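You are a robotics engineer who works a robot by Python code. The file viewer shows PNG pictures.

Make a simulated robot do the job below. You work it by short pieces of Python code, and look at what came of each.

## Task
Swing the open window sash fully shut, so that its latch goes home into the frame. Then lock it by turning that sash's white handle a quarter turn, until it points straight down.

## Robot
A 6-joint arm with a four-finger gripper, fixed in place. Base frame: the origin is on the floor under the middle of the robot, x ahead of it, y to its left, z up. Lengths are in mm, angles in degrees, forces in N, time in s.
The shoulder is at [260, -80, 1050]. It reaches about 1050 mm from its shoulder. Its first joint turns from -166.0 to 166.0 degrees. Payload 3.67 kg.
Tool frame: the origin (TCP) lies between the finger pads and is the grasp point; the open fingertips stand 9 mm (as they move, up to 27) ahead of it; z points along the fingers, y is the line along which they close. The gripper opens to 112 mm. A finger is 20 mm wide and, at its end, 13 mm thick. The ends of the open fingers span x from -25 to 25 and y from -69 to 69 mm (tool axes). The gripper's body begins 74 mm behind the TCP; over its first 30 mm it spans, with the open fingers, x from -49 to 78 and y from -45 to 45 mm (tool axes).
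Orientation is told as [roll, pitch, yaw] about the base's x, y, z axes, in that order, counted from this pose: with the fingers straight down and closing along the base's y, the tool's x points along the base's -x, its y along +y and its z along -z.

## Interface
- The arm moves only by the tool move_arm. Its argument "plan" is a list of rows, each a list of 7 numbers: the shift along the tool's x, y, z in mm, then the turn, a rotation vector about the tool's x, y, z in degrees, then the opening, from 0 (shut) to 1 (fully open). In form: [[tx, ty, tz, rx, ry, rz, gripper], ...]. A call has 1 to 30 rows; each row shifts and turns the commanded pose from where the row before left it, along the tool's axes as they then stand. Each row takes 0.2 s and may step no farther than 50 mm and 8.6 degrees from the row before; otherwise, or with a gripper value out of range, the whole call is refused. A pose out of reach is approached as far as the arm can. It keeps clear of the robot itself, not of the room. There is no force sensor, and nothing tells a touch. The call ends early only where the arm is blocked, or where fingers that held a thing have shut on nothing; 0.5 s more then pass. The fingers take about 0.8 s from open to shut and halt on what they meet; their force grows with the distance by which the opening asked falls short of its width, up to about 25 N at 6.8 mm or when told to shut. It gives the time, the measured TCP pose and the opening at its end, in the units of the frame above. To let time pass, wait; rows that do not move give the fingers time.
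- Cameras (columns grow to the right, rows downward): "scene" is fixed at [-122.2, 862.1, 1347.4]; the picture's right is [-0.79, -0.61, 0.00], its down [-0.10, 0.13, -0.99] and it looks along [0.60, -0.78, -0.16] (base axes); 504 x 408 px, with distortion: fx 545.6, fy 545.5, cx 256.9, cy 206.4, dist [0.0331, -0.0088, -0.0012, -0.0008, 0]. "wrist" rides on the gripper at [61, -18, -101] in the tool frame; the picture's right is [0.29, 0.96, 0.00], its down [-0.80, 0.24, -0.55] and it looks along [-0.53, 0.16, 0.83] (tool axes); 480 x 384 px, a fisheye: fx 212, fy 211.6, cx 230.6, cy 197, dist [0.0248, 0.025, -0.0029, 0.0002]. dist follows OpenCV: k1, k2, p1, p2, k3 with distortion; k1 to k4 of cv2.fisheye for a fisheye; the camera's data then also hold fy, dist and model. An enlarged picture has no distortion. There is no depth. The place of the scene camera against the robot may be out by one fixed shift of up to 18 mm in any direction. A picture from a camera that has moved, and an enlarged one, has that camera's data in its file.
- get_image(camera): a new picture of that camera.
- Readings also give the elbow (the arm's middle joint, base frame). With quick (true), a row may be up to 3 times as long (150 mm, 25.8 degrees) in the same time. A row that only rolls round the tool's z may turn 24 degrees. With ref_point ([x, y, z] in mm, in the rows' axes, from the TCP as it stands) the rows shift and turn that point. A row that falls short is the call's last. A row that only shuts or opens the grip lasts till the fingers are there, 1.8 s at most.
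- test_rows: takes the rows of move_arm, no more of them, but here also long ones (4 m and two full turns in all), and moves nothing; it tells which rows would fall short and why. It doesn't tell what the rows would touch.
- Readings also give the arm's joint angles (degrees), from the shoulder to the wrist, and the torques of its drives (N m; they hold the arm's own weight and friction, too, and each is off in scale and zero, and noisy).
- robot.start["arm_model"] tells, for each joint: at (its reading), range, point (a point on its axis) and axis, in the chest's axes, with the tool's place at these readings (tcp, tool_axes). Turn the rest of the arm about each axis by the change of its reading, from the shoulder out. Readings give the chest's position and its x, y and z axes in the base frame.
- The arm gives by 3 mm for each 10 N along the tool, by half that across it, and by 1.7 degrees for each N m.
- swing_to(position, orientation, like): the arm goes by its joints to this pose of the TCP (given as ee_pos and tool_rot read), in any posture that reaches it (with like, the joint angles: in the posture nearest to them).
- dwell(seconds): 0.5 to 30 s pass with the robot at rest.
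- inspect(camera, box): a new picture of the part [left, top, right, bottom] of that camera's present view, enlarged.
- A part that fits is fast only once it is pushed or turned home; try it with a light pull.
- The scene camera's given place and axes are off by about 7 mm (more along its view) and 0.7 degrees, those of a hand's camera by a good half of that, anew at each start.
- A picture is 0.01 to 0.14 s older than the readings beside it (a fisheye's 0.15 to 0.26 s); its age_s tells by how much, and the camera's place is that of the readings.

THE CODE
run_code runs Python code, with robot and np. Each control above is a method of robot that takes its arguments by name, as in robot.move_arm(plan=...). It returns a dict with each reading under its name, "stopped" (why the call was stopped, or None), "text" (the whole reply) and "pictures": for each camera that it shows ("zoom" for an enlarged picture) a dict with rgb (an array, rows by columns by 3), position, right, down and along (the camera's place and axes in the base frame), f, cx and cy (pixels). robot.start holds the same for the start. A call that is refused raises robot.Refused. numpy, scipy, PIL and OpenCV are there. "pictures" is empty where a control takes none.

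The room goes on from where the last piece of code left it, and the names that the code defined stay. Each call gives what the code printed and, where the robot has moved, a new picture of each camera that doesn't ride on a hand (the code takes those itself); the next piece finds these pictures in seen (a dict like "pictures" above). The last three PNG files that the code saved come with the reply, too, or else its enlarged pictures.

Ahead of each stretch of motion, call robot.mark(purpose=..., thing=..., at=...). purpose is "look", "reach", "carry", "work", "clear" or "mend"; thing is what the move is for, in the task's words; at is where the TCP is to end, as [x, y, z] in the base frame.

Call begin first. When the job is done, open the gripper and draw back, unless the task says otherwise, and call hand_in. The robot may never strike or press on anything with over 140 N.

Request:
begin()

```text
The code runs in /workdir/runs/start0.
t: 0.0
ee_pos: [300.1, 294.0, 1337.5]
tool_rot: [0.2, 0.2, -0.1]
width: 112.2
joint angles: [-94.7, -4.9, 0.0, 85.6, 0.1, 99.2, 94.7]
joint torques: [-0.98, -11.28, -0.3, -9.21, -1.26, -0.07, -0.22]
elbow: [261.2, -75.1, 1477.4]
chest position: [262.1, -0.1, 1049.1]
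chest axes: [[1.0, -0.0002, -0.001], [0.0002, 1.0, -0.0003], [0.001, 0.0003, 1.0]]
at 0 s; pictures: scene
```

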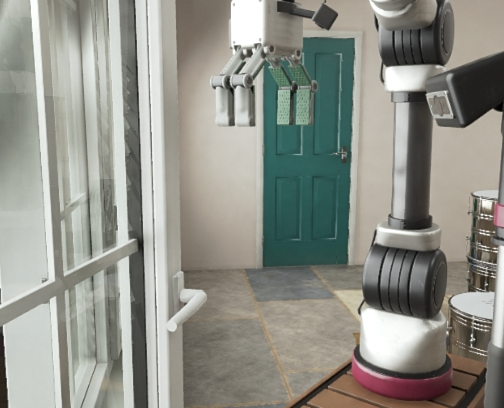

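```python
from PIL import Image
import cv2, json
print({k:(v if k not in('pictures',) else list(v)) for k,v in robot.start.items()})
def save(p,name,s=2):
    im=Image.fromarray(p['rgb']); im=im.resize((im.width*s,im.height*s),Image.LANCZOS); im.save(name)
S0=robot.get_image(camera='scene')['pictures']['scene']
W0=robot.get_image(camera='wrist')['pictures']['wrist']
print({k:v for k,v in S0.items() if k!='rgb'})
print({k:v for k,v in W0.items() if k!='rgb'})
save(S0,'s0.png');save(W0,'w0.png')
```

```text
{'stopped': None, 'text': 't: 0.0\nee_pos: [300.1, 294.0, 1337.5]\ntool_rot: [0.2, 0.2, -0.1]\nwidth: 112.2\njoint angles: [-94.7, -4.9, 0.0, 85.6, 0.1, 99.2, 94.7]\njoint torques: [-0.98, -11.28, -0.3, -9.21, -1.26, -0.07, -0.22]\nelbow: [261.2, -75.1, 1477.4]\nchest position: [262.1, -0.1, 1049.1]\nchest axes: [[1.0, -0.0002, -0.001], [0.0002, 1.0, -0.0003], [0.001, 0.0003, 1.0]]', 't': 0.0, 'ee_pos': [300.1, 294.0, 1337.5], 'tool_rot': [0.2, 0.2, -0.1], 'width': 112.2, 'joint angles': [-94.7, -4.9, 0.0, 85.6, 0.1, 99.2, 94.7], 'joint torques': [-0.98, -11.28, -0.3, -9.21, -1.26, -0.07, -0.22], 'elbow': [261.2, -75.1, 1477.4], 'chest position': [262.1, -0.1, 1049.1], 'chest axes': [[1.0, -0.0002, -0.001], [0.0002, 1.0, -0.0003], [0.001, 0.0003, 1.0]], 'pictures': ['scene', 'wrist'], 'arm_model': {'at': [-94.68, -4.87, 0.0, 85.61, 0.07, 99.17, 94.65], 'range': [[-164.0, 164.0], [-84.0, 118.0], [0.0, 0.0], [2.0, 147.0], [-164.0, 164.0], [-115.0, 115.0], [-172.0, 172.0]], 'point': [[-0.9, -80.3, -149.0], [-1.1, -80.3, 1.0], [-0.3, -91.1, 127.7], [-1.8, -76.6, 426.9], [-11.1, 35.3, 485.8], [37.1, 292.5, 527.0], [37.0, 292.6, 457.0]], 'axis': [[0.001, 0.0003, -1.0], [-0.9967, -0.0816, -0.0011], [0.0, 0.0, 0.0], [-0.9967, -0.0816, -0.0011], [-0.0807, 0.9836, 0.1612], [-0.9967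, -0.0818, 0.0001], [-0.0003, 0.0018, -1.0]], 'slides': [False, False, False, False, False, False, False], 'tcp': [37.0, 292.9, 290.5], 'tool_axes': [[-1.0, -0.0007, 0.0003], [-0.0007, 1.0, 0.0018], [-0.0003, 0.0018, -1.0]]}}
{'position': array([-122.2,  862.1, 1347.4]), 'right': array([-0.7915, -0.6111,  0.    ]), 'down': array([-0.0975,  0.1263, -0.9872]), 'along': array([ 0.6033, -0.7814, -0.1595]), 'f': 545.6, 'cx': 256.9, 'cy': 206.4, 'fy': 545.5, 'dist': array([ 0.0331, -0.0088, -0.0012, -0.0008,  0.    ]), 'model': 'radial', 'age_s': 0.072}
{'position': array([ 238.2,  275.7, 1438.6]), 'right': array([-0.2885,  0.9575,  0.002 ]), 'down': array([0.7982, 0.2393, 0.5528]), 'along': array([ 0.5288,  0.1611, -0.8334]), 'f': 212.0, 'cx': 230.6, 'cy': 197.0, 'fy': 211.6, 'dist': array([ 0.0248,  0.025 , -0.0029,  0.0002]), 'model': 'fisheye', 'age_s': 0.189}
at 0 s; pictures: s0.png, w0.png
```

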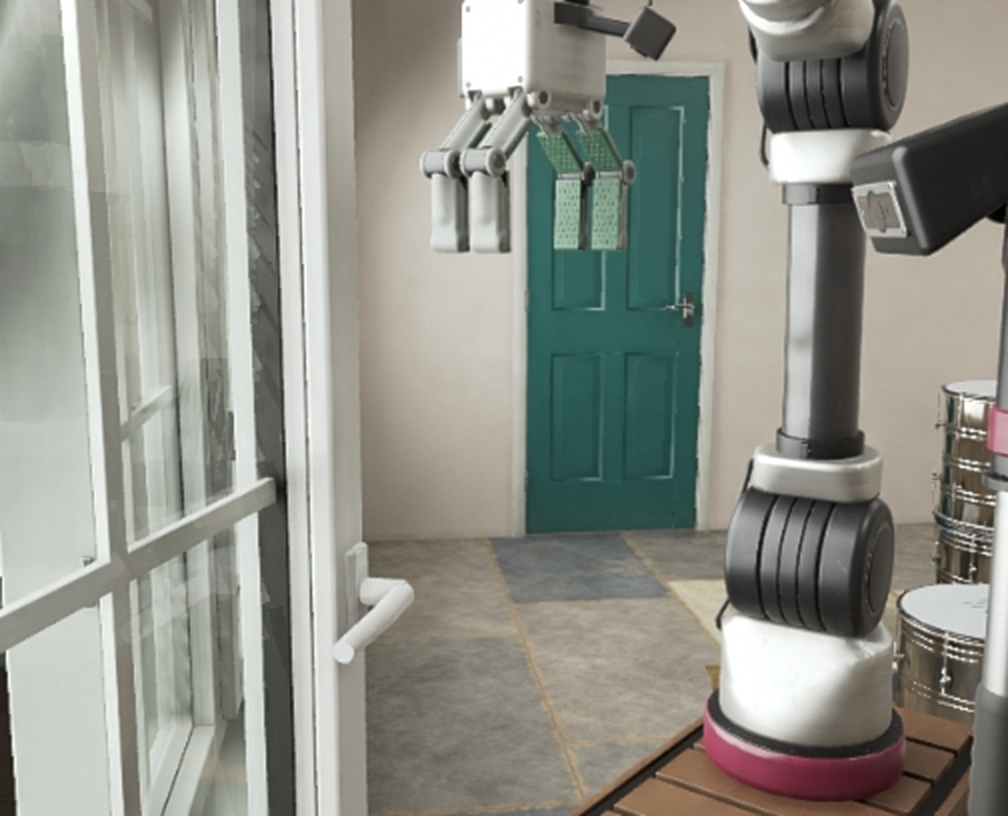

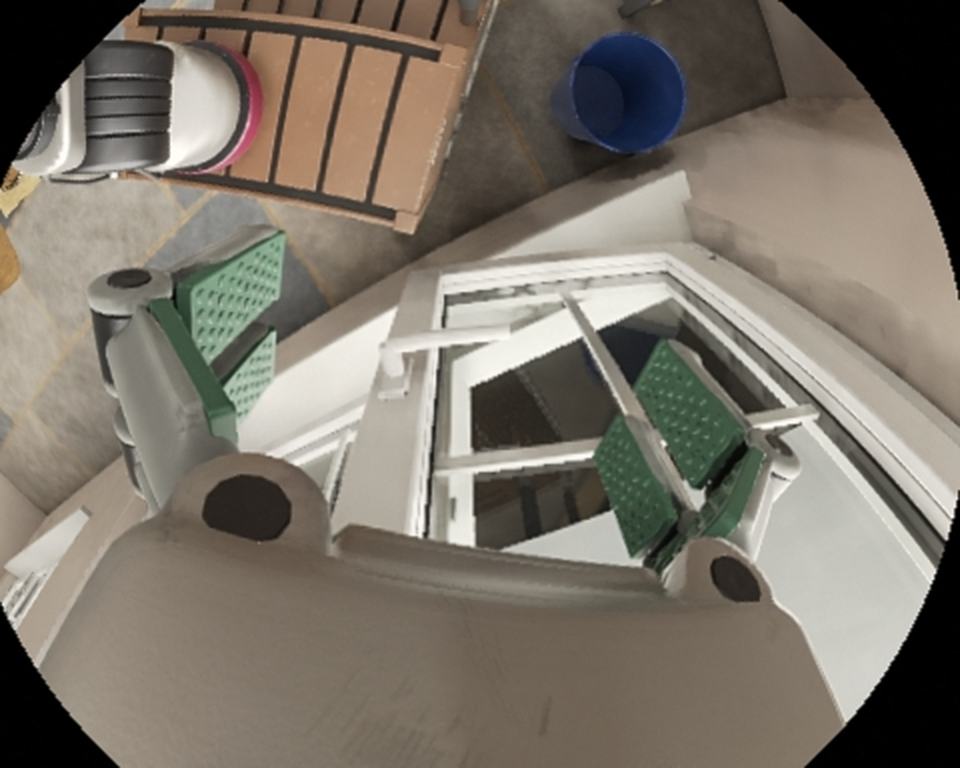

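```python
def insp(cam,box,name=None):
    r=robot.inspect(camera=cam,box=box); p=r['pictures']['zoom']
    if name: Image.fromarray(p['rgb']).save(name)
    print({k:v for k,v in p.items() if k!='rgb'},p['rgb'].shape)
    return p
Zs=insp('scene',[140,255,230,345],'a.png')
Zw=insp('wrist',[170,125,290,225],'b.png')
Zw2=insp('wrist',[120,60,420,300],'c.png')
```

```text
{'position': array([-122.2,  862.1, 1347.4]), 'right': array([-0.7915, -0.6111,  0.    ]), 'down': array([-0.0975,  0.1263, -0.9872]), 'along': array([ 0.6033, -0.7814, -0.1595]), 'f': 2478.8, 'cx': 577.9, 'cy': -220.8, 'age_s': 0.072} (408, 504, 3)
{'position': array([ 238.2,  275.7, 1438.6]), 'right': array([-0.2885,  0.9575,  0.002 ]), 'down': array([0.7982, 0.2393, 0.5528]), 'along': array([ 0.5288,  0.1611, -0.8334]), 'f': 797.3, 'cx': 242.4, 'cy': 330.0, 'age_s': 0.189} (480, 480, 3)
{'position': array([ 238.2,  275.7, 1438.6]), 'right': array([-0.2885,  0.9575,  0.002 ]), 'down': array([0.7982, 0.2393, 0.5528]), 'along': array([ 0.5288,  0.1611, -0.8334]), 'f': 232.9, 'cx': 153.3, 'cy': 276.1, 'age_s': 0.189} (480, 480, 3)
at 0 s; pictures: a.png, b.png, c.png
```

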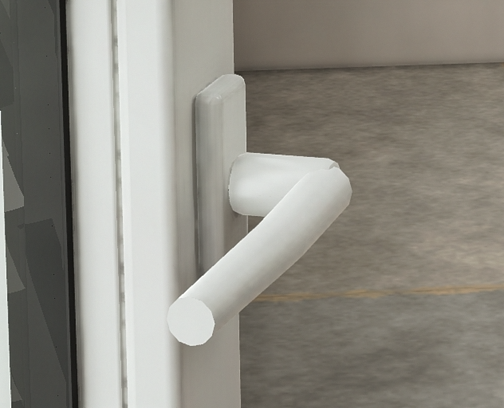

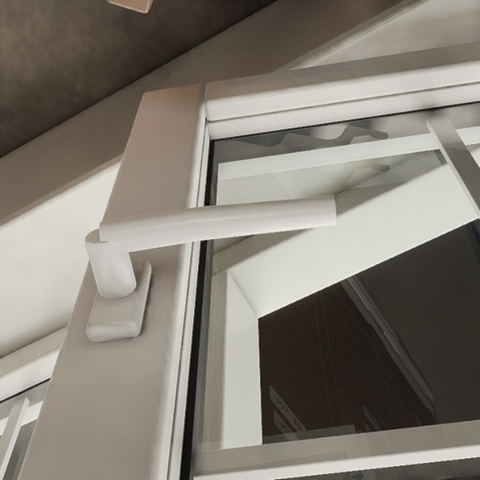

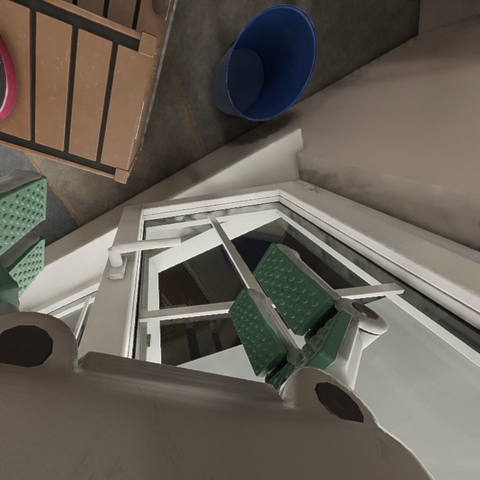

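```python
def ray(p,u,v):
    f=p['f'];fy=p.get('fy',f)
    K=np.array([[f,0,p['cx']],[0,fy,p['cy']],[0,0,1.]])
    pt=np.array([[[u,v]]],float)
    m=p.get('model')
    if m=='fisheye':
        x=(u-p['cx'])/f;y=(v-p['cy'])/fy;td=np.hypot(x,y);k=p['dist'];t=td
        for i in range(30):
            g=t*(1+k[0]*t**2+k[1]*t**4+k[2]*t**6+k[3]*t**8)-td
            dg=1+3*k[0]*t**2+5*k[1]*t**4+7*k[2]*t**6+9*k[3]*t**8
            t-=g/dg
        c=np.array([np.sin(t)*x/td,np.sin(t)*y/td,np.cos(t)])
    elif m=='radial':
        x,y=cv2.undistortPoints(pt,K,np.array(p['dist']))[0,0]; c=np.array([x,y,1])
    else:
        c=np.array([(u-p['cx'])/f,(v-p['cy'])/fy,1])
    d=c[0]*np.array(p['right'])+c[1]*np.array(p['down'])+c[2]*np.array(p['along'])
    return np.array(p['position'],float),d/np.linalg.norm(d)
def proj(p,X):
    X=np.atleast_2d(np.array(X,float))-p['position']
    x=X@p['right'];y=X@p['down'];z=X@p['along'];f=p['f'];fy=p.get('fy',f);m=p.get('model')
    if m=='fisheye':
        r=np.hypot(x,y);t=np.arctan2(r,z);k=p['dist'];td=t*(1+k[0]*t**2+k[1]*t**4+k[2]*t**6+k[3]*t**8)
        a=td*x/r;b=td*y/r
    else:
        a=x/z;b=y/z
        if m=='radial':
            k1,k2,p1,p2,k3=p['dist'];r2=a*a+b*b;s=1+k1*r2+k2*r2**2+k3*r2**3
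            a,b=a*s+2*p1*a*b+p2*(r2+2*a*a),b*s+p1*(r2+2*b*b)+2*p2*a*b
    return np.c_[f*a+p['cx'],fy*b+p['cy']]
def tri(*rs):
    A=np.zeros((3,3));b=np.zeros(3)
    for o,d in rs:
        M=np.eye(3)-np.outer(d,d);A+=M;b+=M@o
    X=np.linalg.solve(A,b)
    return X,[round(float(np.linalg.norm(np.cross(X-o,d))),1) for o,d in rs]
def onz(r,z):
    o,d=r;return o+d*(z-o[2])/d[2]
np.set_printoptions(precision=1,suppress=True)
print('tip',tri(ray(Zs,191,321),ray(Zw,335,211)))
print('elbow',tri(ray(Zs,329,184),ray(Zw,103,237)))
print('neck base',tri(ray(Zs,236,184),ray(Zw,117,285)))
print('plate top',tri(ray(Zs,228,79),ray(Zw,112,331)))
print('muntin end',tri(ray(S0,272/2,487/2),ray(W0,437/2,467/2)))
print('muntin cross',tri(ray(S0,120/2,570/2),ray(W0,650/2,440/2)))
```

```text
tip (array([ 394.4,  374.3, 1068.7]), [4.7, 4.7])
elbow (array([ 441.2,  264.4, 1072.6]), [5.1, 5.1])
neck base (array([ 470.8,  278. , 1069.2]), [6.7, 6.7])
plate top (array([ 473.1,  280.4, 1107.3]), [5.2, 5.2])
muntin end (array([ 507. ,  335.9, 1157.4]), [6.4, 6.4])
muntin cross (array([ 422. ,  519.1, 1155. ]), [5.2, 5.2])
at 0 s; pictures: none, as the robot has not moved
```

```python
Zw3=insp('wrist',[280,80,400,200],'a.png')
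Zw4=insp('wrist',[110,150,250,290],'b.png')
Zs2=insp('scene',[0,200,200,408],'c.png')
```

```text
{'position': array([ 238.2,  275.7, 1438.6]), 'right': array([-0.3,  1. ,  0. ]), 'down': array([0.8, 0.2, 0.6]), 'along': array([ 0.5,  0.2, -0.8]), 'f': 546.9, 'cx': -129.9, 'cy': 446.0, 'age_s': 0.189} (480, 480, 3)
{'position': array([ 238.2,  275.7, 1438.6]), 'right': array([-0.3,  1. ,  0. ]), 'down': array([0.8, 0.2, 0.6]), 'along': array([ 0.5,  0.2, -0.8]), 'f': 621.7, 'cx': 419.3, 'cy': 155.6, 'age_s': 0.189} (480, 480, 3)
{'position': array([-122.2,  862.1, 1347.4]), 'right': array([-0.8, -0.6,  0. ]), 'down': array([-0.1,  0.1, -1. ]), 'along': array([ 0.6, -0.8, -0.2]), 'f': 1074.4, 'cx': 501.9, 'cy': 12.4, 'age_s': 0.072} (408, 504, 3)
at 0 s; pictures: a.png, b.png, c.png
```

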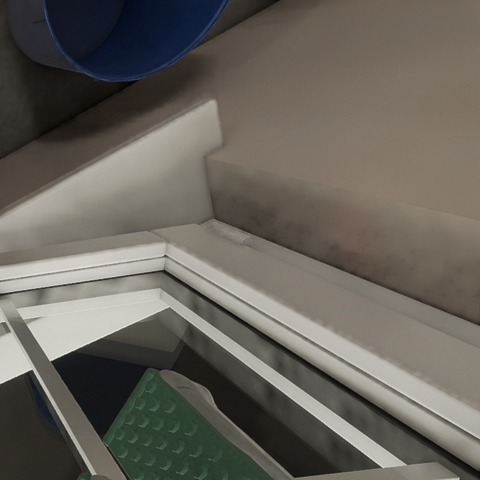

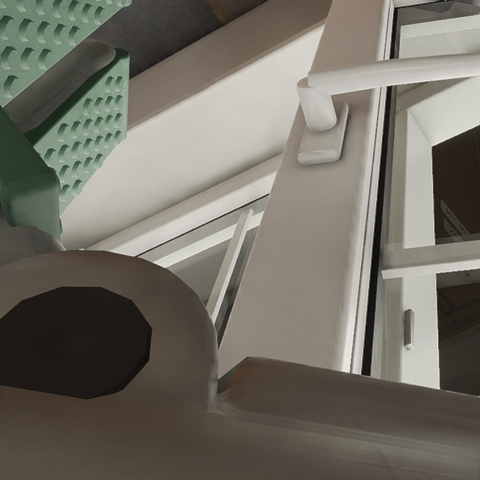

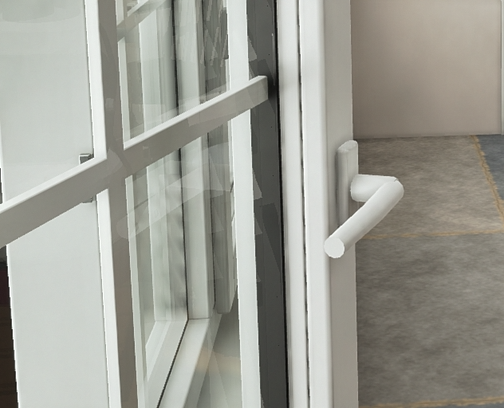

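```python
np.set_printoptions(precision=3,suppress=True)
def hdir(p,a,b,z=800):
    A=onz(ray(p,*a),z);B=onz(ray(p,*b),z);d=B-A
    return round(np.degrees(np.arctan2(d[1],d[0])),2),A.round(1),B.round(1)
print('sash bottom',hdir(Zw,(210,122),(478,81)))
print('sash bottom glass',hdir(Zw,(214,139),(478,100)))
print('sash bottom edge',hdir(Zw,(146,92),(478,43)))
print('sash bottom c',hdir(Zw2,(143,210),(280,190)))
print('sash bottom 3',hdir(Zw3,(0,281),(163,256)))
print('sill',hdir(Zw3,(0,213),(214,98)))
print('sill',hdir(Zw2,(20,262),(300,128)))
print('floor',hdir(Zw,(0,157),(275,0)))
print('floor',hdir(Zw3,(0,159),(280,0)))
print('outer frame',hdir(Zw,(259,317),(474,220)))
print('fixed sash',hdir(Zw4,(135,257),(270,194)))
def onplane(r,P,n):
    o,d=r;return o+d*((P-o)@n)/(d@n)
for ang in (113,115):
    u=np.array([np.cos(np.radians(ang)),np.sin(np.radians(ang)),0]);n=np.array([u[1],-u[0],0])
    P=np.array([470.8,278,1069])+10*n
    for nm,p,px in [('free bottom',Zw,(144,92)),('stile in',Zw,(205,84)),('hinge bottom',Zw3,(198,224)),('hinge stile in',Zw3,(150,231)),('hinge knuckle',Zw3,(212,225)),('hinge knuckle top',Zw3,(248,240)),('freeedge',Zw,(20,478))]:
        X=onplane(ray(p,*px),P,n);print(ang,nm,X.round(1),((X-P)@u).round(1))
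```

```text
sash bottom (np.float64(115.59), array([455.2, 314.7, 800. ]), array([361.6, 510.3, 800. ]))
sash bottom glass (np.float64(115.4), array([468.2, 321.8, 800. ]), array([375.5, 517. , 800. ]))
sash bottom edge (np.float64(115.06), array([446.3, 259. , 800. ]), array([334.9, 497.2, 800. ]))
sash bottom c (np.float64(115.09), array([441.3, 308.5, 800. ]), array([285.5, 641.3, 800. ]))
sash bottom 3 (np.float64(115.62), array([378.4, 477.8, 800. ]), array([298.7, 644. , 800. ]))
sill (np.float64(135.03), array([310.1, 447. , 800. ]), array([151.6, 605.2, 800. ]))
sill (np.float64(131.92), array([713.2, -19.6, 800. ]), array([151.6, 605.9, 800. ]))
floor (np.float64(135.3), array([535. , 153.9, 800. ]), array([350.4, 336.5, 800. ]))
floor (np.float64(135.18), array([261.7, 425.2, 800. ]), array([ 69.7, 616. , 800. ]))
outer frame (np.float64(135.03), array([624.7, 410. , 800. ]), array([473.4, 561.1, 800. ]))
fixed sash (np.float64(135.17), array([916.9,  71.7, 800. ]), array([755.1, 232.5, 800. ]))
113 free bottom [492.1 253.5 661.3] -30.8
113 stile in [468.6 308.7 657.1] 29.1
113 hinge bottom [263.9 791.  585.2] 553.1
113 hinge stile in [292.4 723.9 594.1] 480.2
113 hinge knuckle [258.8 803.  599. ] 566.1
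113 hinge knuckle top [258.9 802.8 690.2] 565.8
113 freeedge [ 491.4  255.1 1194.1] -29.1
115 free bottom [493.3 253.4 657.5] -31.8
115 stile in [467.6 308.5 660.6] 29.0
115 hinge bottom [261.8 749.8 653.5] 515.9
115 hinge stile in [288.6 692.4 653.4] 452.6
115 hinge knuckle [257.1 759.9 667.7] 527.1
115 hinge knuckle top [257.2 759.7 751.4] 526.8
115 freeedge [ 492.5  255.  1193. ] -30.0
at 0 s; pictures: none, as the robot has not moved
```

```python
from scipy.spatial.transform import Rotation as Rot
from PIL import ImageDraw
R0=np.diag([-1.,1,-1])
def Rof(rpy): return Rot.from_euler('xyz',rpy,degrees=True).as_matrix()@R0
def rpyof(R): return Rot.from_matrix(R@R0.T).as_euler('xyz',degrees=True)
st=robot.start
p0=np.array(st['ee_pos']);Rs=Rof(st['tool_rot'])
Zg=insp('scene',[205,60,325,140])
pts=np.array([[x,y,9] for x in(-25,-5,5,25) for y in(-69,-56,56,69)])
def overlay(p,X,name,s=2,lines=()):
    im=Image.fromarray(p['rgb']);im=im.resize((im.width*s,im.height*s),Image.LANCZOS);d=ImageDraw.Draw(im)
    if len(X):
        for u,v in (proj(p,X)+.5)*s: d.ellipse([u-2,v-2,u+2,v+2],fill='red')
    for L in lines:
        d.line([tuple(q) for q in (proj(p,np.linspace(L[0],L[1],30))+.5)*s],fill='blue')
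    im.save(name)
overlay(Zg,p0+pts@Rs.T,'a.png')
Z=insp('scene',[40,150,150,408]);save(Z,'b.png')
Z=insp('wrist',[0,220,110,340]);save(Z,'c.png')
```

```text
{'position': array([-122.2,  862.1, 1347.4]), 'right': array([-0.791, -0.611,  0.   ]), 'down': array([-0.098,  0.126, -0.987]), 'along': array([ 0.603, -0.781, -0.16 ]), 'f': 2295.4, 'cx': 217.8, 'cy': 650.6, 'age_s': 0.072} (408, 504, 3)
{'position': array([-122.2,  862.1, 1347.4]), 'right': array([-0.791, -0.611,  0.   ]), 'down': array([-0.098,  0.126, -0.987]), 'along': array([ 0.603, -0.781, -0.16 ]), 'f': 866.7, 'cx': 404.9, 'cy': 89.2, 'age_s': 0.072} (408, 504, 3)
{'position': array([ 238.2,  275.7, 1438.6]), 'right': array([-0.288,  0.958,  0.002]), 'down': array([0.798, 0.239, 0.553]), 'along': array([ 0.529,  0.161, -0.833]), 'f': 237.3, 'cx': 508.6, 'cy': -28.9, 'age_s': 0.189} (480, 480, 3)
at 0 s; pictures: a.png, b.png, c.png
```

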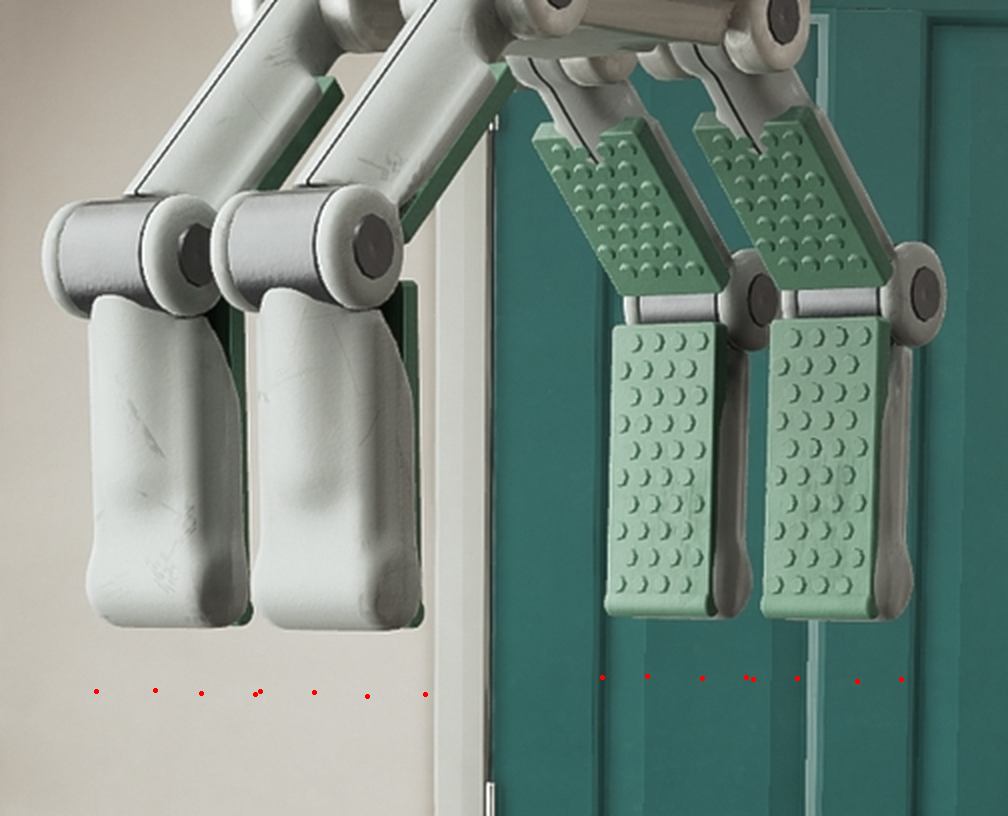

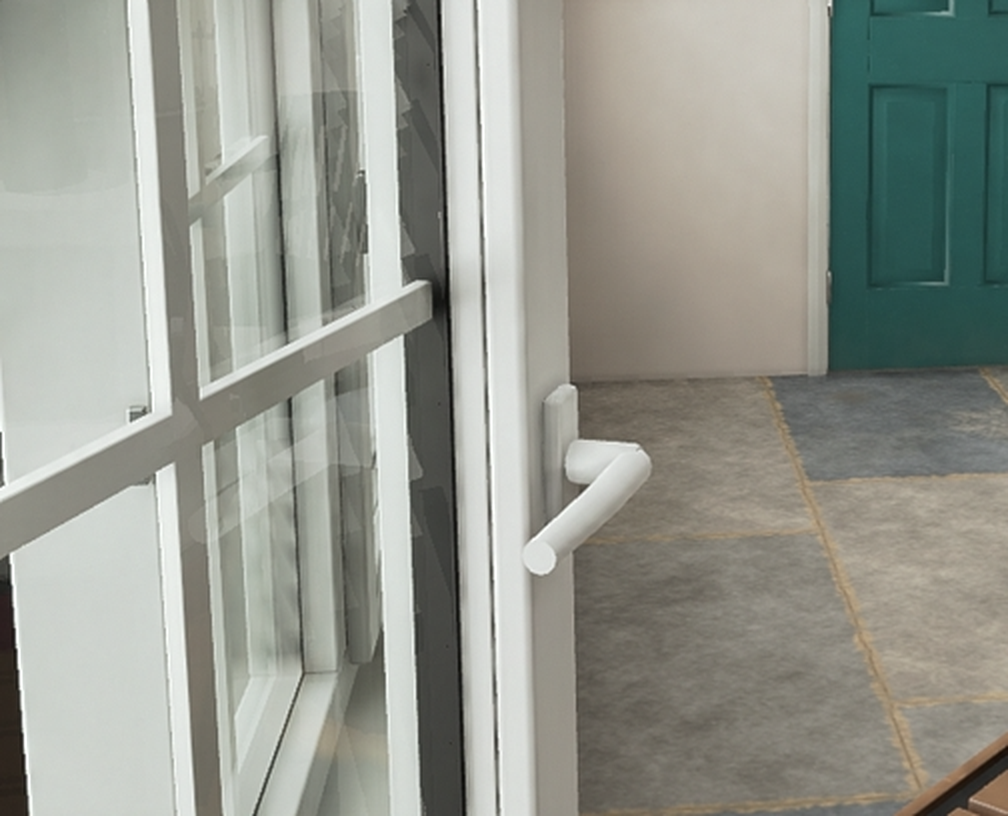

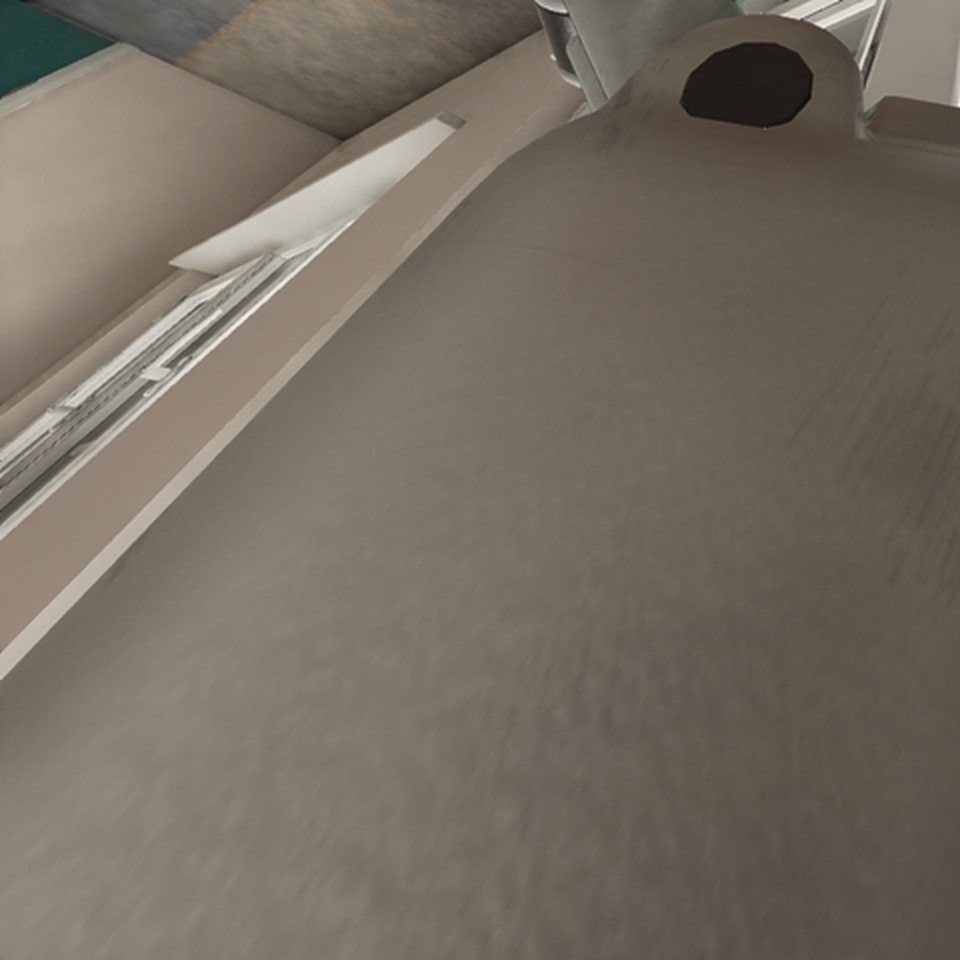

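```python
def cs(p):
    q=dict(p);q['position']=np.array(p['position'])+np.array([0.4,0.3,-9.5]);return q
for nm,a,b in [('tip',(191,321),(335,211)),('elbow',(329,184),(103,237)),('neck base',(236,184),(117,285)),('plate top',(228,79),(112,331))]:
    print(nm,tri(ray(cs(Zs),*a),ray(Zw,*b)))
print('keeper',tri(ray(cs(Zs2),86,157),ray(Zw4,409,347)),tri(ray(cs(Zs2),88,203),ray(Zw4,409,311)))
am=st['arm_model'];CP=np.array(st['chest position']);CA=np.array(st['chest axes']).T
idx=[0,1,3,4,5,6]
def fk(q):
    R=np.eye(3);t=np.zeros(3);P=[]
    for k,i in enumerate(idx):
        a=np.array(am['axis'][i]);a/=np.linalg.norm(a);p=np.array(am['point'][i])
        P.append(CP+CA@(R@p+t))
        Ri=Rot.from_rotvec(a*np.radians(q[k]-am['at'][i])).as_matrix()
        t=R@(p-Ri@p)+t;R=R@Ri
    return CP+CA@(R@np.array(am['tcp'])+t),CA@R@np.array(am['tool_axes']).T,P
from scipy.optimize import least_squares
def ik(p,R,q0):
    def f(q):
        a,B,_=fk(q);return np.r_[a-p,300*Rot.from_matrix(B@R.T).as_rotvec()]
    r=least_squares(f,q0);return r.x,np.linalg.norm(r.fun)
q0=np.array(st['joint angles'])[idx]
print(fk(q0)[:2])
def Rax(a,deg): a=np.array(a,float);return Rot.from_rotvec(a/np.linalg.norm(a)*np.radians(deg)).as_matrix()
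ez=np.array([0,0,1.])
def un(ang):
    u=np.array([np.cos(np.radians(ang)),np.sin(np.radians(ang)),0]);return u,np.array([u[1],-u[0],0])
u,n=un(115.3);E=np.array([443,264,1061.]);H=np.array([255,765,1061.])
from scipy.spatial.transform import Slerp
for sgn in(1,-1):
    Rg=np.c_[sgn*u,np.cross(n,sgn*u),n];G=E+70*u
    print('sgn',sgn,'turn',np.degrees(np.linalg.norm(Rot.from_matrix(Rg@Rs.T).as_rotvec())))
    q=q0.copy();sl=Slerp([0,1],Rot.from_matrix([Rs,Rg]))
    for s in np.linspace(0,1,11)[1:]:
        q,e=ik(p0+(G-60*n-p0)*s,sl(s).as_matrix(),q);print(' ',round(s,1),q.round(0),round(e,1))
    q,e=ik(G,Rg,q);print('grasp',q.round(0),e)
    Rz=Rax(ez,19.8);G2=H+Rz@(G-H);E2=H+Rz@(E-H);R2=Rz@Rg;n2=Rz@n
    q,e=ik(G2,R2,q);print('shut',G2,q.round(0),e)
    for a in(-45,-90):
        Rt=Rax(n2,a);q,e=ik(E2+Rt@(G2-E2),Rt@R2,q);print('turn',E2+Rt@(G2-E2),q.round(0),e)
```

```text
tip (array([ 396.354,  375.383, 1059.932]), [2.9, 2.9])
elbow (array([ 445.039,  263.22 , 1062.66 ]), [3.5, 3.5])
neck base (array([ 474.91 ,  276.944, 1059.448]), [4.8, 4.8])
plate top (array([ 477.457,  279.308, 1097.848]), [3.1, 3.1])
keeper (array([ 665.508,  396.646, 1078.448]), [3.0, 3.0]) (array([ 665.447,  396.509, 1038.448]), [4.2, 4.2])
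(array([ 299.217,  292.638, 1339.696]), array([[-1.   , -0.   , -0.002],
       [-0.   ,  1.   ,  0.002],
       [ 0.002,  0.002, -1.   ]]))
sgn 1 turn 106.53592022289075
  0.1 [-98. -10.  97.  -6.  86. 103.] 0.0
  0.2 [-101.  -15.  108.  -14.   74.  114.] 0.0
  0.3 [-105.  -19.  119.  -25.   64.  129.] 0.0
  0.4 [-109.  -21.  130.  -39.   57.  147.] 0.0
  0.5 [-110.  -21.  140.  -56.   54.  169.] 0.0
  0.6 [-111.  -19.  148.  -72.   54.  192.] 0.0
  0.7 [-111.  -13.  154.  -86.   60.  214.] 0.0
  0.8 [-111.   -4.  158.  -95.   69.  234.] 0.0
  0.9 [-111.    8.  159.  -97.   80.  252.] 0.0
  1.0 [-112.   20.  158.  -94.   90.  268.] 0.0
grasp [ -98.   21.  156. -108.   89.  267.] 5.119020920769008e-13
shut [ 552.009  406.712 1061.   ] [ -57.   24.  145. -167.   79.  268.] 1.3158285134483715e-11
turn [ 566.532  392.24  1011.503] [ -54.   33.  145. -171.   88.  225.] 2.358967993888183e-13
turn [601.593 357.301 991.   ] [ -45.   36.  145. -180.   91.  180.] 1.8136970360352567e-13
sgn -1 turn 135.81059786391097
  0.1 [-99.  -3.  91.  -8.  99.  89.] 0.0
  0.2 [-103.   -2.   97.  -16.   97.   85.] 0.0
  0.3 [-106.   -1.  104.  -25.   95.   81.] 0.0
  0.4 [-110.    0.  112.  -33.   93.   79.] 0.0
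  0.5 [-112.    2.  120.  -41.   91.   77.] 0.0
  0.6 [-115.    4.  128.  -50.   88.   77.] 0.0
  0.7 [-116.    6.  136.  -59.   86.   78.] 0.0
  0.8 [-116.    9.  144.  -69.   85.   81.] 0.0
  0.9 [-115.   14.  152.  -81.   86.   84.] 0.0
  1.0 [-112.   20.  158.  -94.   90.   88.] 0.0
grasp [ -98.   21.  156. -108.   89.   87.] 5.400706226220091e-13
shut [ 552.009  406.712 1061.   ] [ -57.   24.  145. -167.   79.   88.] 1.6616291123258443e-11
turn [ 566.532  392.24  1011.503] [ -54.   33.  145. -171.   88.   45.] 2.6959268785055974e-13
turn [601.593 357.301 991.   ] [ -45.   36.  145. -180.   91.   -0.] 2.464868946076422e-13
at 0 s; pictures: none, as the robot has not moved
```

```python
E=np.array([444,265,1061.])
np.set_printoptions(precision=1,suppress=True,linewidth=200)
for flip in(0,1):
  for sgn in (-1,1):
    for pitch in(0,15,25,35,45):
        if flip and pitch>15: continue
        if not flip and sgn==1: continue
        Rg=Rax(u,pitch)@np.c_[sgn*u,np.cross(n,sgn*u),n];G=E+70*u
        q=np.array([-98,21,156,-108,89,87 if sgn<0 else -93.]) if not flip else np.array([-98,21,136,72,-89,-93 if sgn<0 else 87.])
        out=[]
        q,e=ik(G-50*Rg[:,2],Rg,q);out.append(q.round(0))
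        q,e=ik(G,Rg,q);out.append(q.round(0))
        for a in(10,19.8):
            Rz=Rax(ez,a);G2=H+Rz@(G-H);E2=H+Rz@(E-H);R2=Rz@Rg;n2=Rz@n
            q,e=ik(G2,R2,q);out.append(q.round(0))
        for a in(-45,-90):
            Rt=Rax(n2,a);q,e=ik(E2+Rt@(G2-E2),Rt@R2,q);out.append(q.round(0))
        q,e=ik(E2+Rt@(G2-E2)-100*(Rt@R2)[:,2],Rt@R2,q);out.append(q.round(0))
        print('flip',flip,'sgn',sgn,'pitch',pitch,Rg[:,2]);print(np.array(out))
```

```text
flip 0 sgn -1 pitch 0 [0.9 0.4 0. ]
[[-109.   20.  158.  -96.   90.   88.]
 [ -97.   21.  156. -108.   89.   87.]
 [ -74.   22.  154. -142.   87.   87.]
 [ -57.   24.  145. -167.   79.   88.]
 [ -54.   33.  145. -171.   88.   45.]
 [ -45.   36.  145. -180.   91.    0.]
 [ -45.   38.  160. -180.  108.   -0.]]
flip 0 sgn -1 pitch 15 [ 0.9  0.4 -0.3]
[[-108.    8.  156.  -93.   74.   73.]
 [ -97.   11.  155. -104.   71.   75.]
 [ -73.   11.  153. -138.   62.   79.]
 [ -57.   15.  143. -165.   53.   84.]
 [ -62.   26.  145. -151.   71.   39.]
 [ -57.   36.  145. -153.   91.    1.]
 [ -68.   35.  159. -141.  100.    8.]]
flip 0 sgn -1 pitch 25 [ 0.8  0.4 -0.4]
[[-106.    1.  153.  -87.   64.   61.]
 [ -96.    5.  153.  -98.   60.   66.]
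 [ -73.    6.  150. -132.   47.   70.]
 [ -57.   11.  140. -162.   37.   80.]
 [ -67.   23.  142. -136.   62.   32.]
 [ -64.   37.  143. -136.   90.   -0.]
 [ -79.   35.  153. -121.   94.    6.]]
flip 0 sgn -1 pitch 35 [ 0.7  0.4 -0.6]
[[-104.   -4.  149.  -77.   55.   48.]
 [ -94.    1.  150.  -89.   50.   54.]
 [ -73.    3.  147. -119.   35.   58.]
 [ -57.    9.  136. -153.   22.   71.]
 [ -71.   22.  139. -118.   55.   21.]
 [ -70.   38.  139. -120.   88.   -3.]
 [ -86.   36.  145. -104.   90.    1.]]
flip 0 sgn -1 pitch 45 [ 0.6  0.3 -0.7]
[[-101.   -6.  144.  -64.   50.   32.]
 [ -93.   -1.  146.  -74.   43.   39.]
 [ -74.    2.  143.  -95.   27.   36.]
 [ -60.    8.  134. -121.   12.   42.]
 [ -75.   22.  133.  -99.   53.    7.]
 [ -74.   39.  134. -106.   88.   -7.]
 [ -89.   39.  136.  -91.   90.   -5.]]
flip 1 sgn -1 pitch 0 [0.9 0.4 0. ]
[[-111.   23.  137.   86.  -89. -110.]
 [-104.   24.  136.   79.  -86. -110.]
 [ -91.   23.  138.   57.  -80. -105.]
 [ -78.   25.  136.   35.  -74. -101.]
 [ -76.   33.  137.   31.  -82. -140.]
 [ -69.   37.  140.   24.  -87. -181.]
 [ -78.   38.  154.   33. -100. -174.]]
flip 1 sgn -1 pitch 15 [ 0.9  0.4 -0.3]
[[-108.   10.  135.   93.  -74. -126.]
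 [-101.   13.  134.   86.  -69. -124.]
 [ -88.   13.  135.   65.  -58. -119.]
 [ -77.   16.  132.   42.  -49. -111.]
 [ -79.   27.  131.   50.  -64. -153.]
 [ -75.   37.  133.   45.  -83. -187.]
 [ -87.   36.  143.   57.  -89. -181.]]
flip 1 sgn 1 pitch 0 [0.9 0.4 0. ]
[[-111.   23.  137.   86.  -89.   70.]
 [-104.   24.  136.   79.  -86.   70.]
 [ -91.   23.  138.   57.  -80.   75.]
 [ -78.   25.  136.   35.  -74.   79.]
 [ -76.   33.  137.   31.  -82.   40.]
 [ -69.   37.  140.   24.  -87.   -1.]
 [ -78.   38.  154.   33. -100.    6.]]
flip 1 sgn 1 pitch 15 [ 0.9  0.4 -0.3]
[[-108.   10.  135.   93.  -74.   54.]
 [-101.   13.  134.   86.  -69.   56.]
 [ -88.   13.  135.   65.  -58.   61.]
 [ -77.   16.  132.   42.  -49.   69.]
 [ -79.   27.  131.   50.  -64.   27.]
 [ -75.   37.  133.   45.  -83.   -7.]
 [ -87.   36.  143.   57.  -90.   -1.]]
at 0 s; pictures: none, as the robot has not moved
```

```python
for yaw,pitch in[(-10,20),(-15,10),(-15,20),(-20,0),(-20,10),(-20,20),(-25,10)]:
        sgn=-1
        Rg=Rax(u,pitch)@Rax(ez,yaw)@np.c_[sgn*u,np.cross(n,sgn*u),n];G=E+75*u
        q=np.array([-98,21,156,-108,89,87.])
        out=[]
        q,e=ik(G-50*Rg[:,2],Rg,q);out.append(q.round(0))
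        q,e=ik(G,Rg,q);out.append(q.round(0))
        for a in(10,19.8):
            Rz=Rax(ez,a);G2=H+Rz@(G-H);E2=H+Rz@(E-H);R2=Rz@Rg;n2=Rz@n
            q,e=ik(G2,R2,q);out.append(q.round(0))
        for a in(-45,-90):
            Rt=Rax(n2,a);q,e=ik(E2+Rt@(G2-E2),Rt@R2,q);out.append(q.round(0))
        q,e=ik(E2+Rt@(G2-E2)-70*(Rt@R2)[:,2],Rt@R2,q);out.append(q.round(0))
        print(yaw,pitch,'elbow',np.array(out)[:,2],'j4',np.array(out)[:,3])
Pf=np.array([474.9,277,1060])+10*n
qa=np.array([-112,6,133,97,-72,50.]);pa=fk(qa)[0];print(pa)
Rp=Rs;tot=0
for s in np.linspace(0,1,11):
    q=q0+(qa-q0)*s;p,R,P=fk(q);d=(pa-p0)/np.linalg.norm(pa-p0)
    tot+=np.degrees(np.linalg.norm(Rot.from_matrix(R@Rp.T).as_rotvec()));Rp=R
    print(q.round(0),p.round(0),R[:,2]*10,'dev',np.linalg.norm(np.cross(p-p0,d)).round(0),'clear',((Pf-p)@n).round(0),round(tot))
```

```text
-10 20 elbow [147. 147. 148. 141. 142. 143. 150.] j4 [ -77.  -86. -114. -140. -133. -144. -133.]
-15 10 elbow [145. 146. 147. 142. 142. 142. 151.] j4 [ -76.  -85. -112. -137. -140. -162. -153.]
-15 20 elbow [143. 144. 145. 140. 141. 141. 149.] j4 [ -72.  -80. -106. -130. -128. -144. -131.]
-20 0 elbow [141. 143. 145. 141. 141. 139. 146.] j4 [ -74.  -82. -108. -132. -145. -180. -180.]
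-20 10 elbow [140. 142. 145. 140. 141. 140. 148.] j4 [ -71.  -79. -104. -128. -134. -161. -152.]
-20 20 elbow [138. 141. 143. 139. 139. 139. 146.] j4 [ -67.  -75.  -98. -121. -123. -143. -129.]
-25 10 elbow [136. 139. 142. 138. 139. 138. 145.] j4 [ -67.  -74.  -97. -120. -129. -161. -151.]
[ 334.1  312.1 1092.1]
[-95.  -5.  86.   0.  99.  95.] [ 299.  293. 1340.] [ -0.   0. -10.] dev 1.0 clear 162.0 0
[-96.  -4.  90.  10.  82.  90.] [ 241.  352. 1298.] [-1.9  1.8 -9.7] dev 85.0 clear 190.0 16
[-98.  -3.  95.  19.  65.  86.] [ 185.  402. 1271.] [-3.5  3.4 -8.7] dev 161.0 clear 218.0 31
[-100.   -2.  100.   29.   48.   81.] [ 144.  444. 1254.] [-4.5  5.  -7.4] dev 220.0 clear 238.0 44
[-102.   -1.  105.   39.   31.   77.] [ 124.  478. 1240.] [-4.6  6.6 -5.9] dev 259.0 clear 242.0 57
[-103.    1.  109.   49.   14.   72.] [ 127.  502. 1222.] [-3.7  8.  -4.8] dev 275.0 clear 228.0 70
[-105.    2.  114.   58.   -4.   68.] [ 152.  511. 1198.] [-1.9  9.  -4. ] dev 265.0 clear 202.0 83
[-107.    3.  119.   68.  -21.   63.] [ 194.  498. 1166.] [ 0.6  9.2 -3.8] dev 231.0 clear 169.0 98
[-109.    4.  124.   78.  -38.   59.] [ 244.  460. 1132.] [ 3.4  8.6 -3.8] dev 173.0 clear 140.0 115
[-110.    5.  128.   87.  -55.   54.] [ 294.  397. 1104.] [ 6.1  7.  -3.7] dev 94.0 clear 122.0 133
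[-112.    6.  133.   97.  -72.   50.] [ 334.  312. 1092.] [ 8.3  4.6 -3.1] dev 0.0 clear 122.0 153
at 0 s; pictures: none, as the robot has not moved
```

```python
S0c=cs(S0)
# base ring
r=ray(S0c,800/2,798/2)
for z in(860,870,880,890,900):print(z,onz(r,z),np.linalg.norm(onz(r,z)[:2]-[261,-80]), 'corner',onz(ray(W0,413/2,231/2),z),onz(ray(W0,130/2,178/2),z),'scene edge',onz(ray(S0c,580/2,808/2),z),onz(ray(S0c,700/2,718/2),z))
print(np.linalg.norm(onz(ray(S0c,703/2,735/2),885)-onz(ray(S0c,905/2,755/2),885)))
Zs3=insp('scene',[155,265,220,340]);save(Zs3,'a.png')
Zw5=insp('wrist',[183,145,263,210]);save(Zw5,'b.png')
```

```text
860 [219.9  16.6 860. ] 104.99294260239539 corner [369.4 248.1 860. ] [ 372.3 -207.7  860. ] scene edge [359.9 146.8 860. ] [362.9 -71.4 860. ]
870 [212.8  34.3 870. ] 124.0780983249435 corner [367.2 248.6 870. ] [ 370.  -199.3  870. ] scene edge [349.8 161.7 870. ] [352.8 -51.9 870. ]
880 [205.6  52.  880. ] 143.16393208844647 corner [364.9 249.1 880. ] [ 367.7 -191.   880. ] scene edge [339.7 176.7 880. ] [342.6 -32.4 880. ]
890 [198.5  69.7 890. ] 162.2502046149181 corner [362.6 249.6 890. ] [ 365.4 -182.6  890. ] scene edge [329.6 191.7 890. ] [332.5 -12.8 890. ]
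900 [191.3  87.4 900. ] 181.3367773608178 corner [360.3 250.  900. ] [ 363.  -174.3  900. ] scene edge [319.5 206.7 900. ] [322.3   6.7 900. ]
175.50931742486287
{'position': array([-122.2,  862.1, 1347.4]), 'right': array([-0.8, -0.6,  0. ]), 'down': array([-0.1,  0.1, -1. ]), 'along': array([ 0.6, -0.8, -0.2]), 'f': 2975.6, 'cx': 629.7, 'cy': -319.6, 'age_s': 0.072} (408, 504, 3)
{'position': array([ 238.2,  275.7, 1438.6]), 'right': array([-0.3,  1. ,  0. ]), 'down': array([0.8, 0.2, 0.6]), 'along': array([ 0.5,  0.2, -0.8]), 'f': 1233.1, 'cx': 286.5, 'cy': 358.4, 'age_s': 0.189} (480, 480, 3)
at 0 s; pictures: a.png, b.png
```

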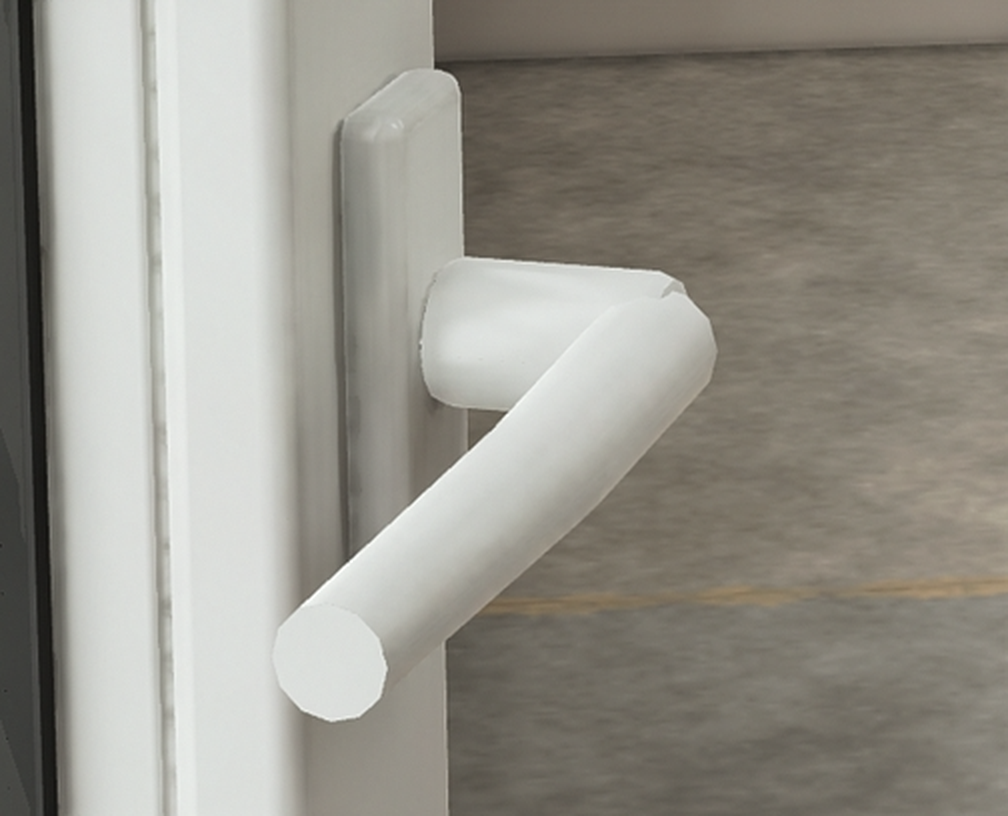

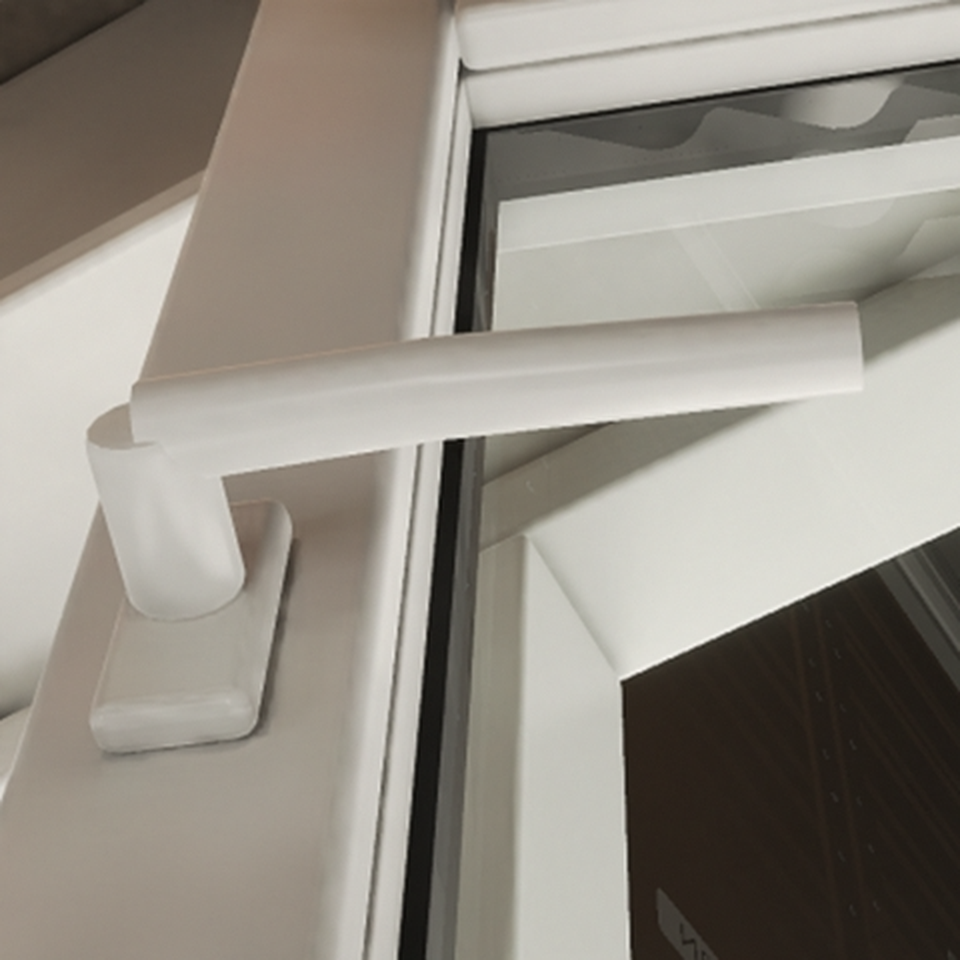

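```python
def rows_from(poses,p,R):
    rows=[]
    for P,Q,g in poses:
        rows.append([*map(float,R.T@(P-p)),*map(float,np.degrees(Rot.from_matrix(R.T@Q).as_rotvec())),float(g)]);p,R=P,Q
    return rows
def job(G,Rg,E,H,n,sw=19.8,back=70):
    ps=[(G-50*Rg[:,2],Rg,.5),(G,Rg,.5)]
    for a in np.linspace(0,sw,4)[1:]:
        Rz=Rax(ez,a);G2=H+Rz@(G-H);E2=H+Rz@(E-H);R2=Rz@Rg;n2=Rz@n;ps.append((G2,R2,.5))
    for a in(-30,-60,-90):
        Rt=Rax(n2,a);ps.append((E2+Rt@(G2-E2),Rt@R2,.5))
    ps.append((ps[-1][0]-back*ps[-1][1][:,2],ps[-1][1],.5))
    return ps
Rg=Rax(u,20)@Rax(ez,-17)@np.c_[-u,np.cross(n,-u),n];G=E+78*u
print(robot.test_rows(plan=rows_from(job(G,Rg,E,H,n),p0,Rs))['text'])
Rg=Rax(u,8)@np.c_[u,np.cross(n,u),n];G=E+70*u
J=job(G,Rg,E,H,n)
qa,e=ik(G-90*Rg[:,2],Rg,np.array([-112,6,133,97,-72,50.]));print(qa)
ps=[(*fk(q0+(qa-q0)*s)[:2],1) for s in np.linspace(0,1,21)[1:]]
try: print(robot.test_rows(plan=rows_from(ps+J,p0,Rs))['text'])
except Exception as ex: print(ex)
```

```text
would fall short: row 1, 2, 3, 4, 5, 9 (row 1: the arm would meet the robot's body; short by 133.0 mm and 58.0 degrees; no clear posture reaches the last pose from here; it does with the tool turned by [4.0, 2.0, -14.0] degrees about the base axes)
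[-116.2   14.9  136.2   94.6  -83.4   60.9]
would fall short: row 11, 12, 13, 14, 15, 16, 17, 18, 19, 20, 21, 22, 23, 24, 25, 26, 27, 28, 29 (row 11: the arm would meet the robot's body; short by 18.0 mm and 6.0 degrees; another posture of the arm reaches the last pose)
at 0 s; pictures: scene
```

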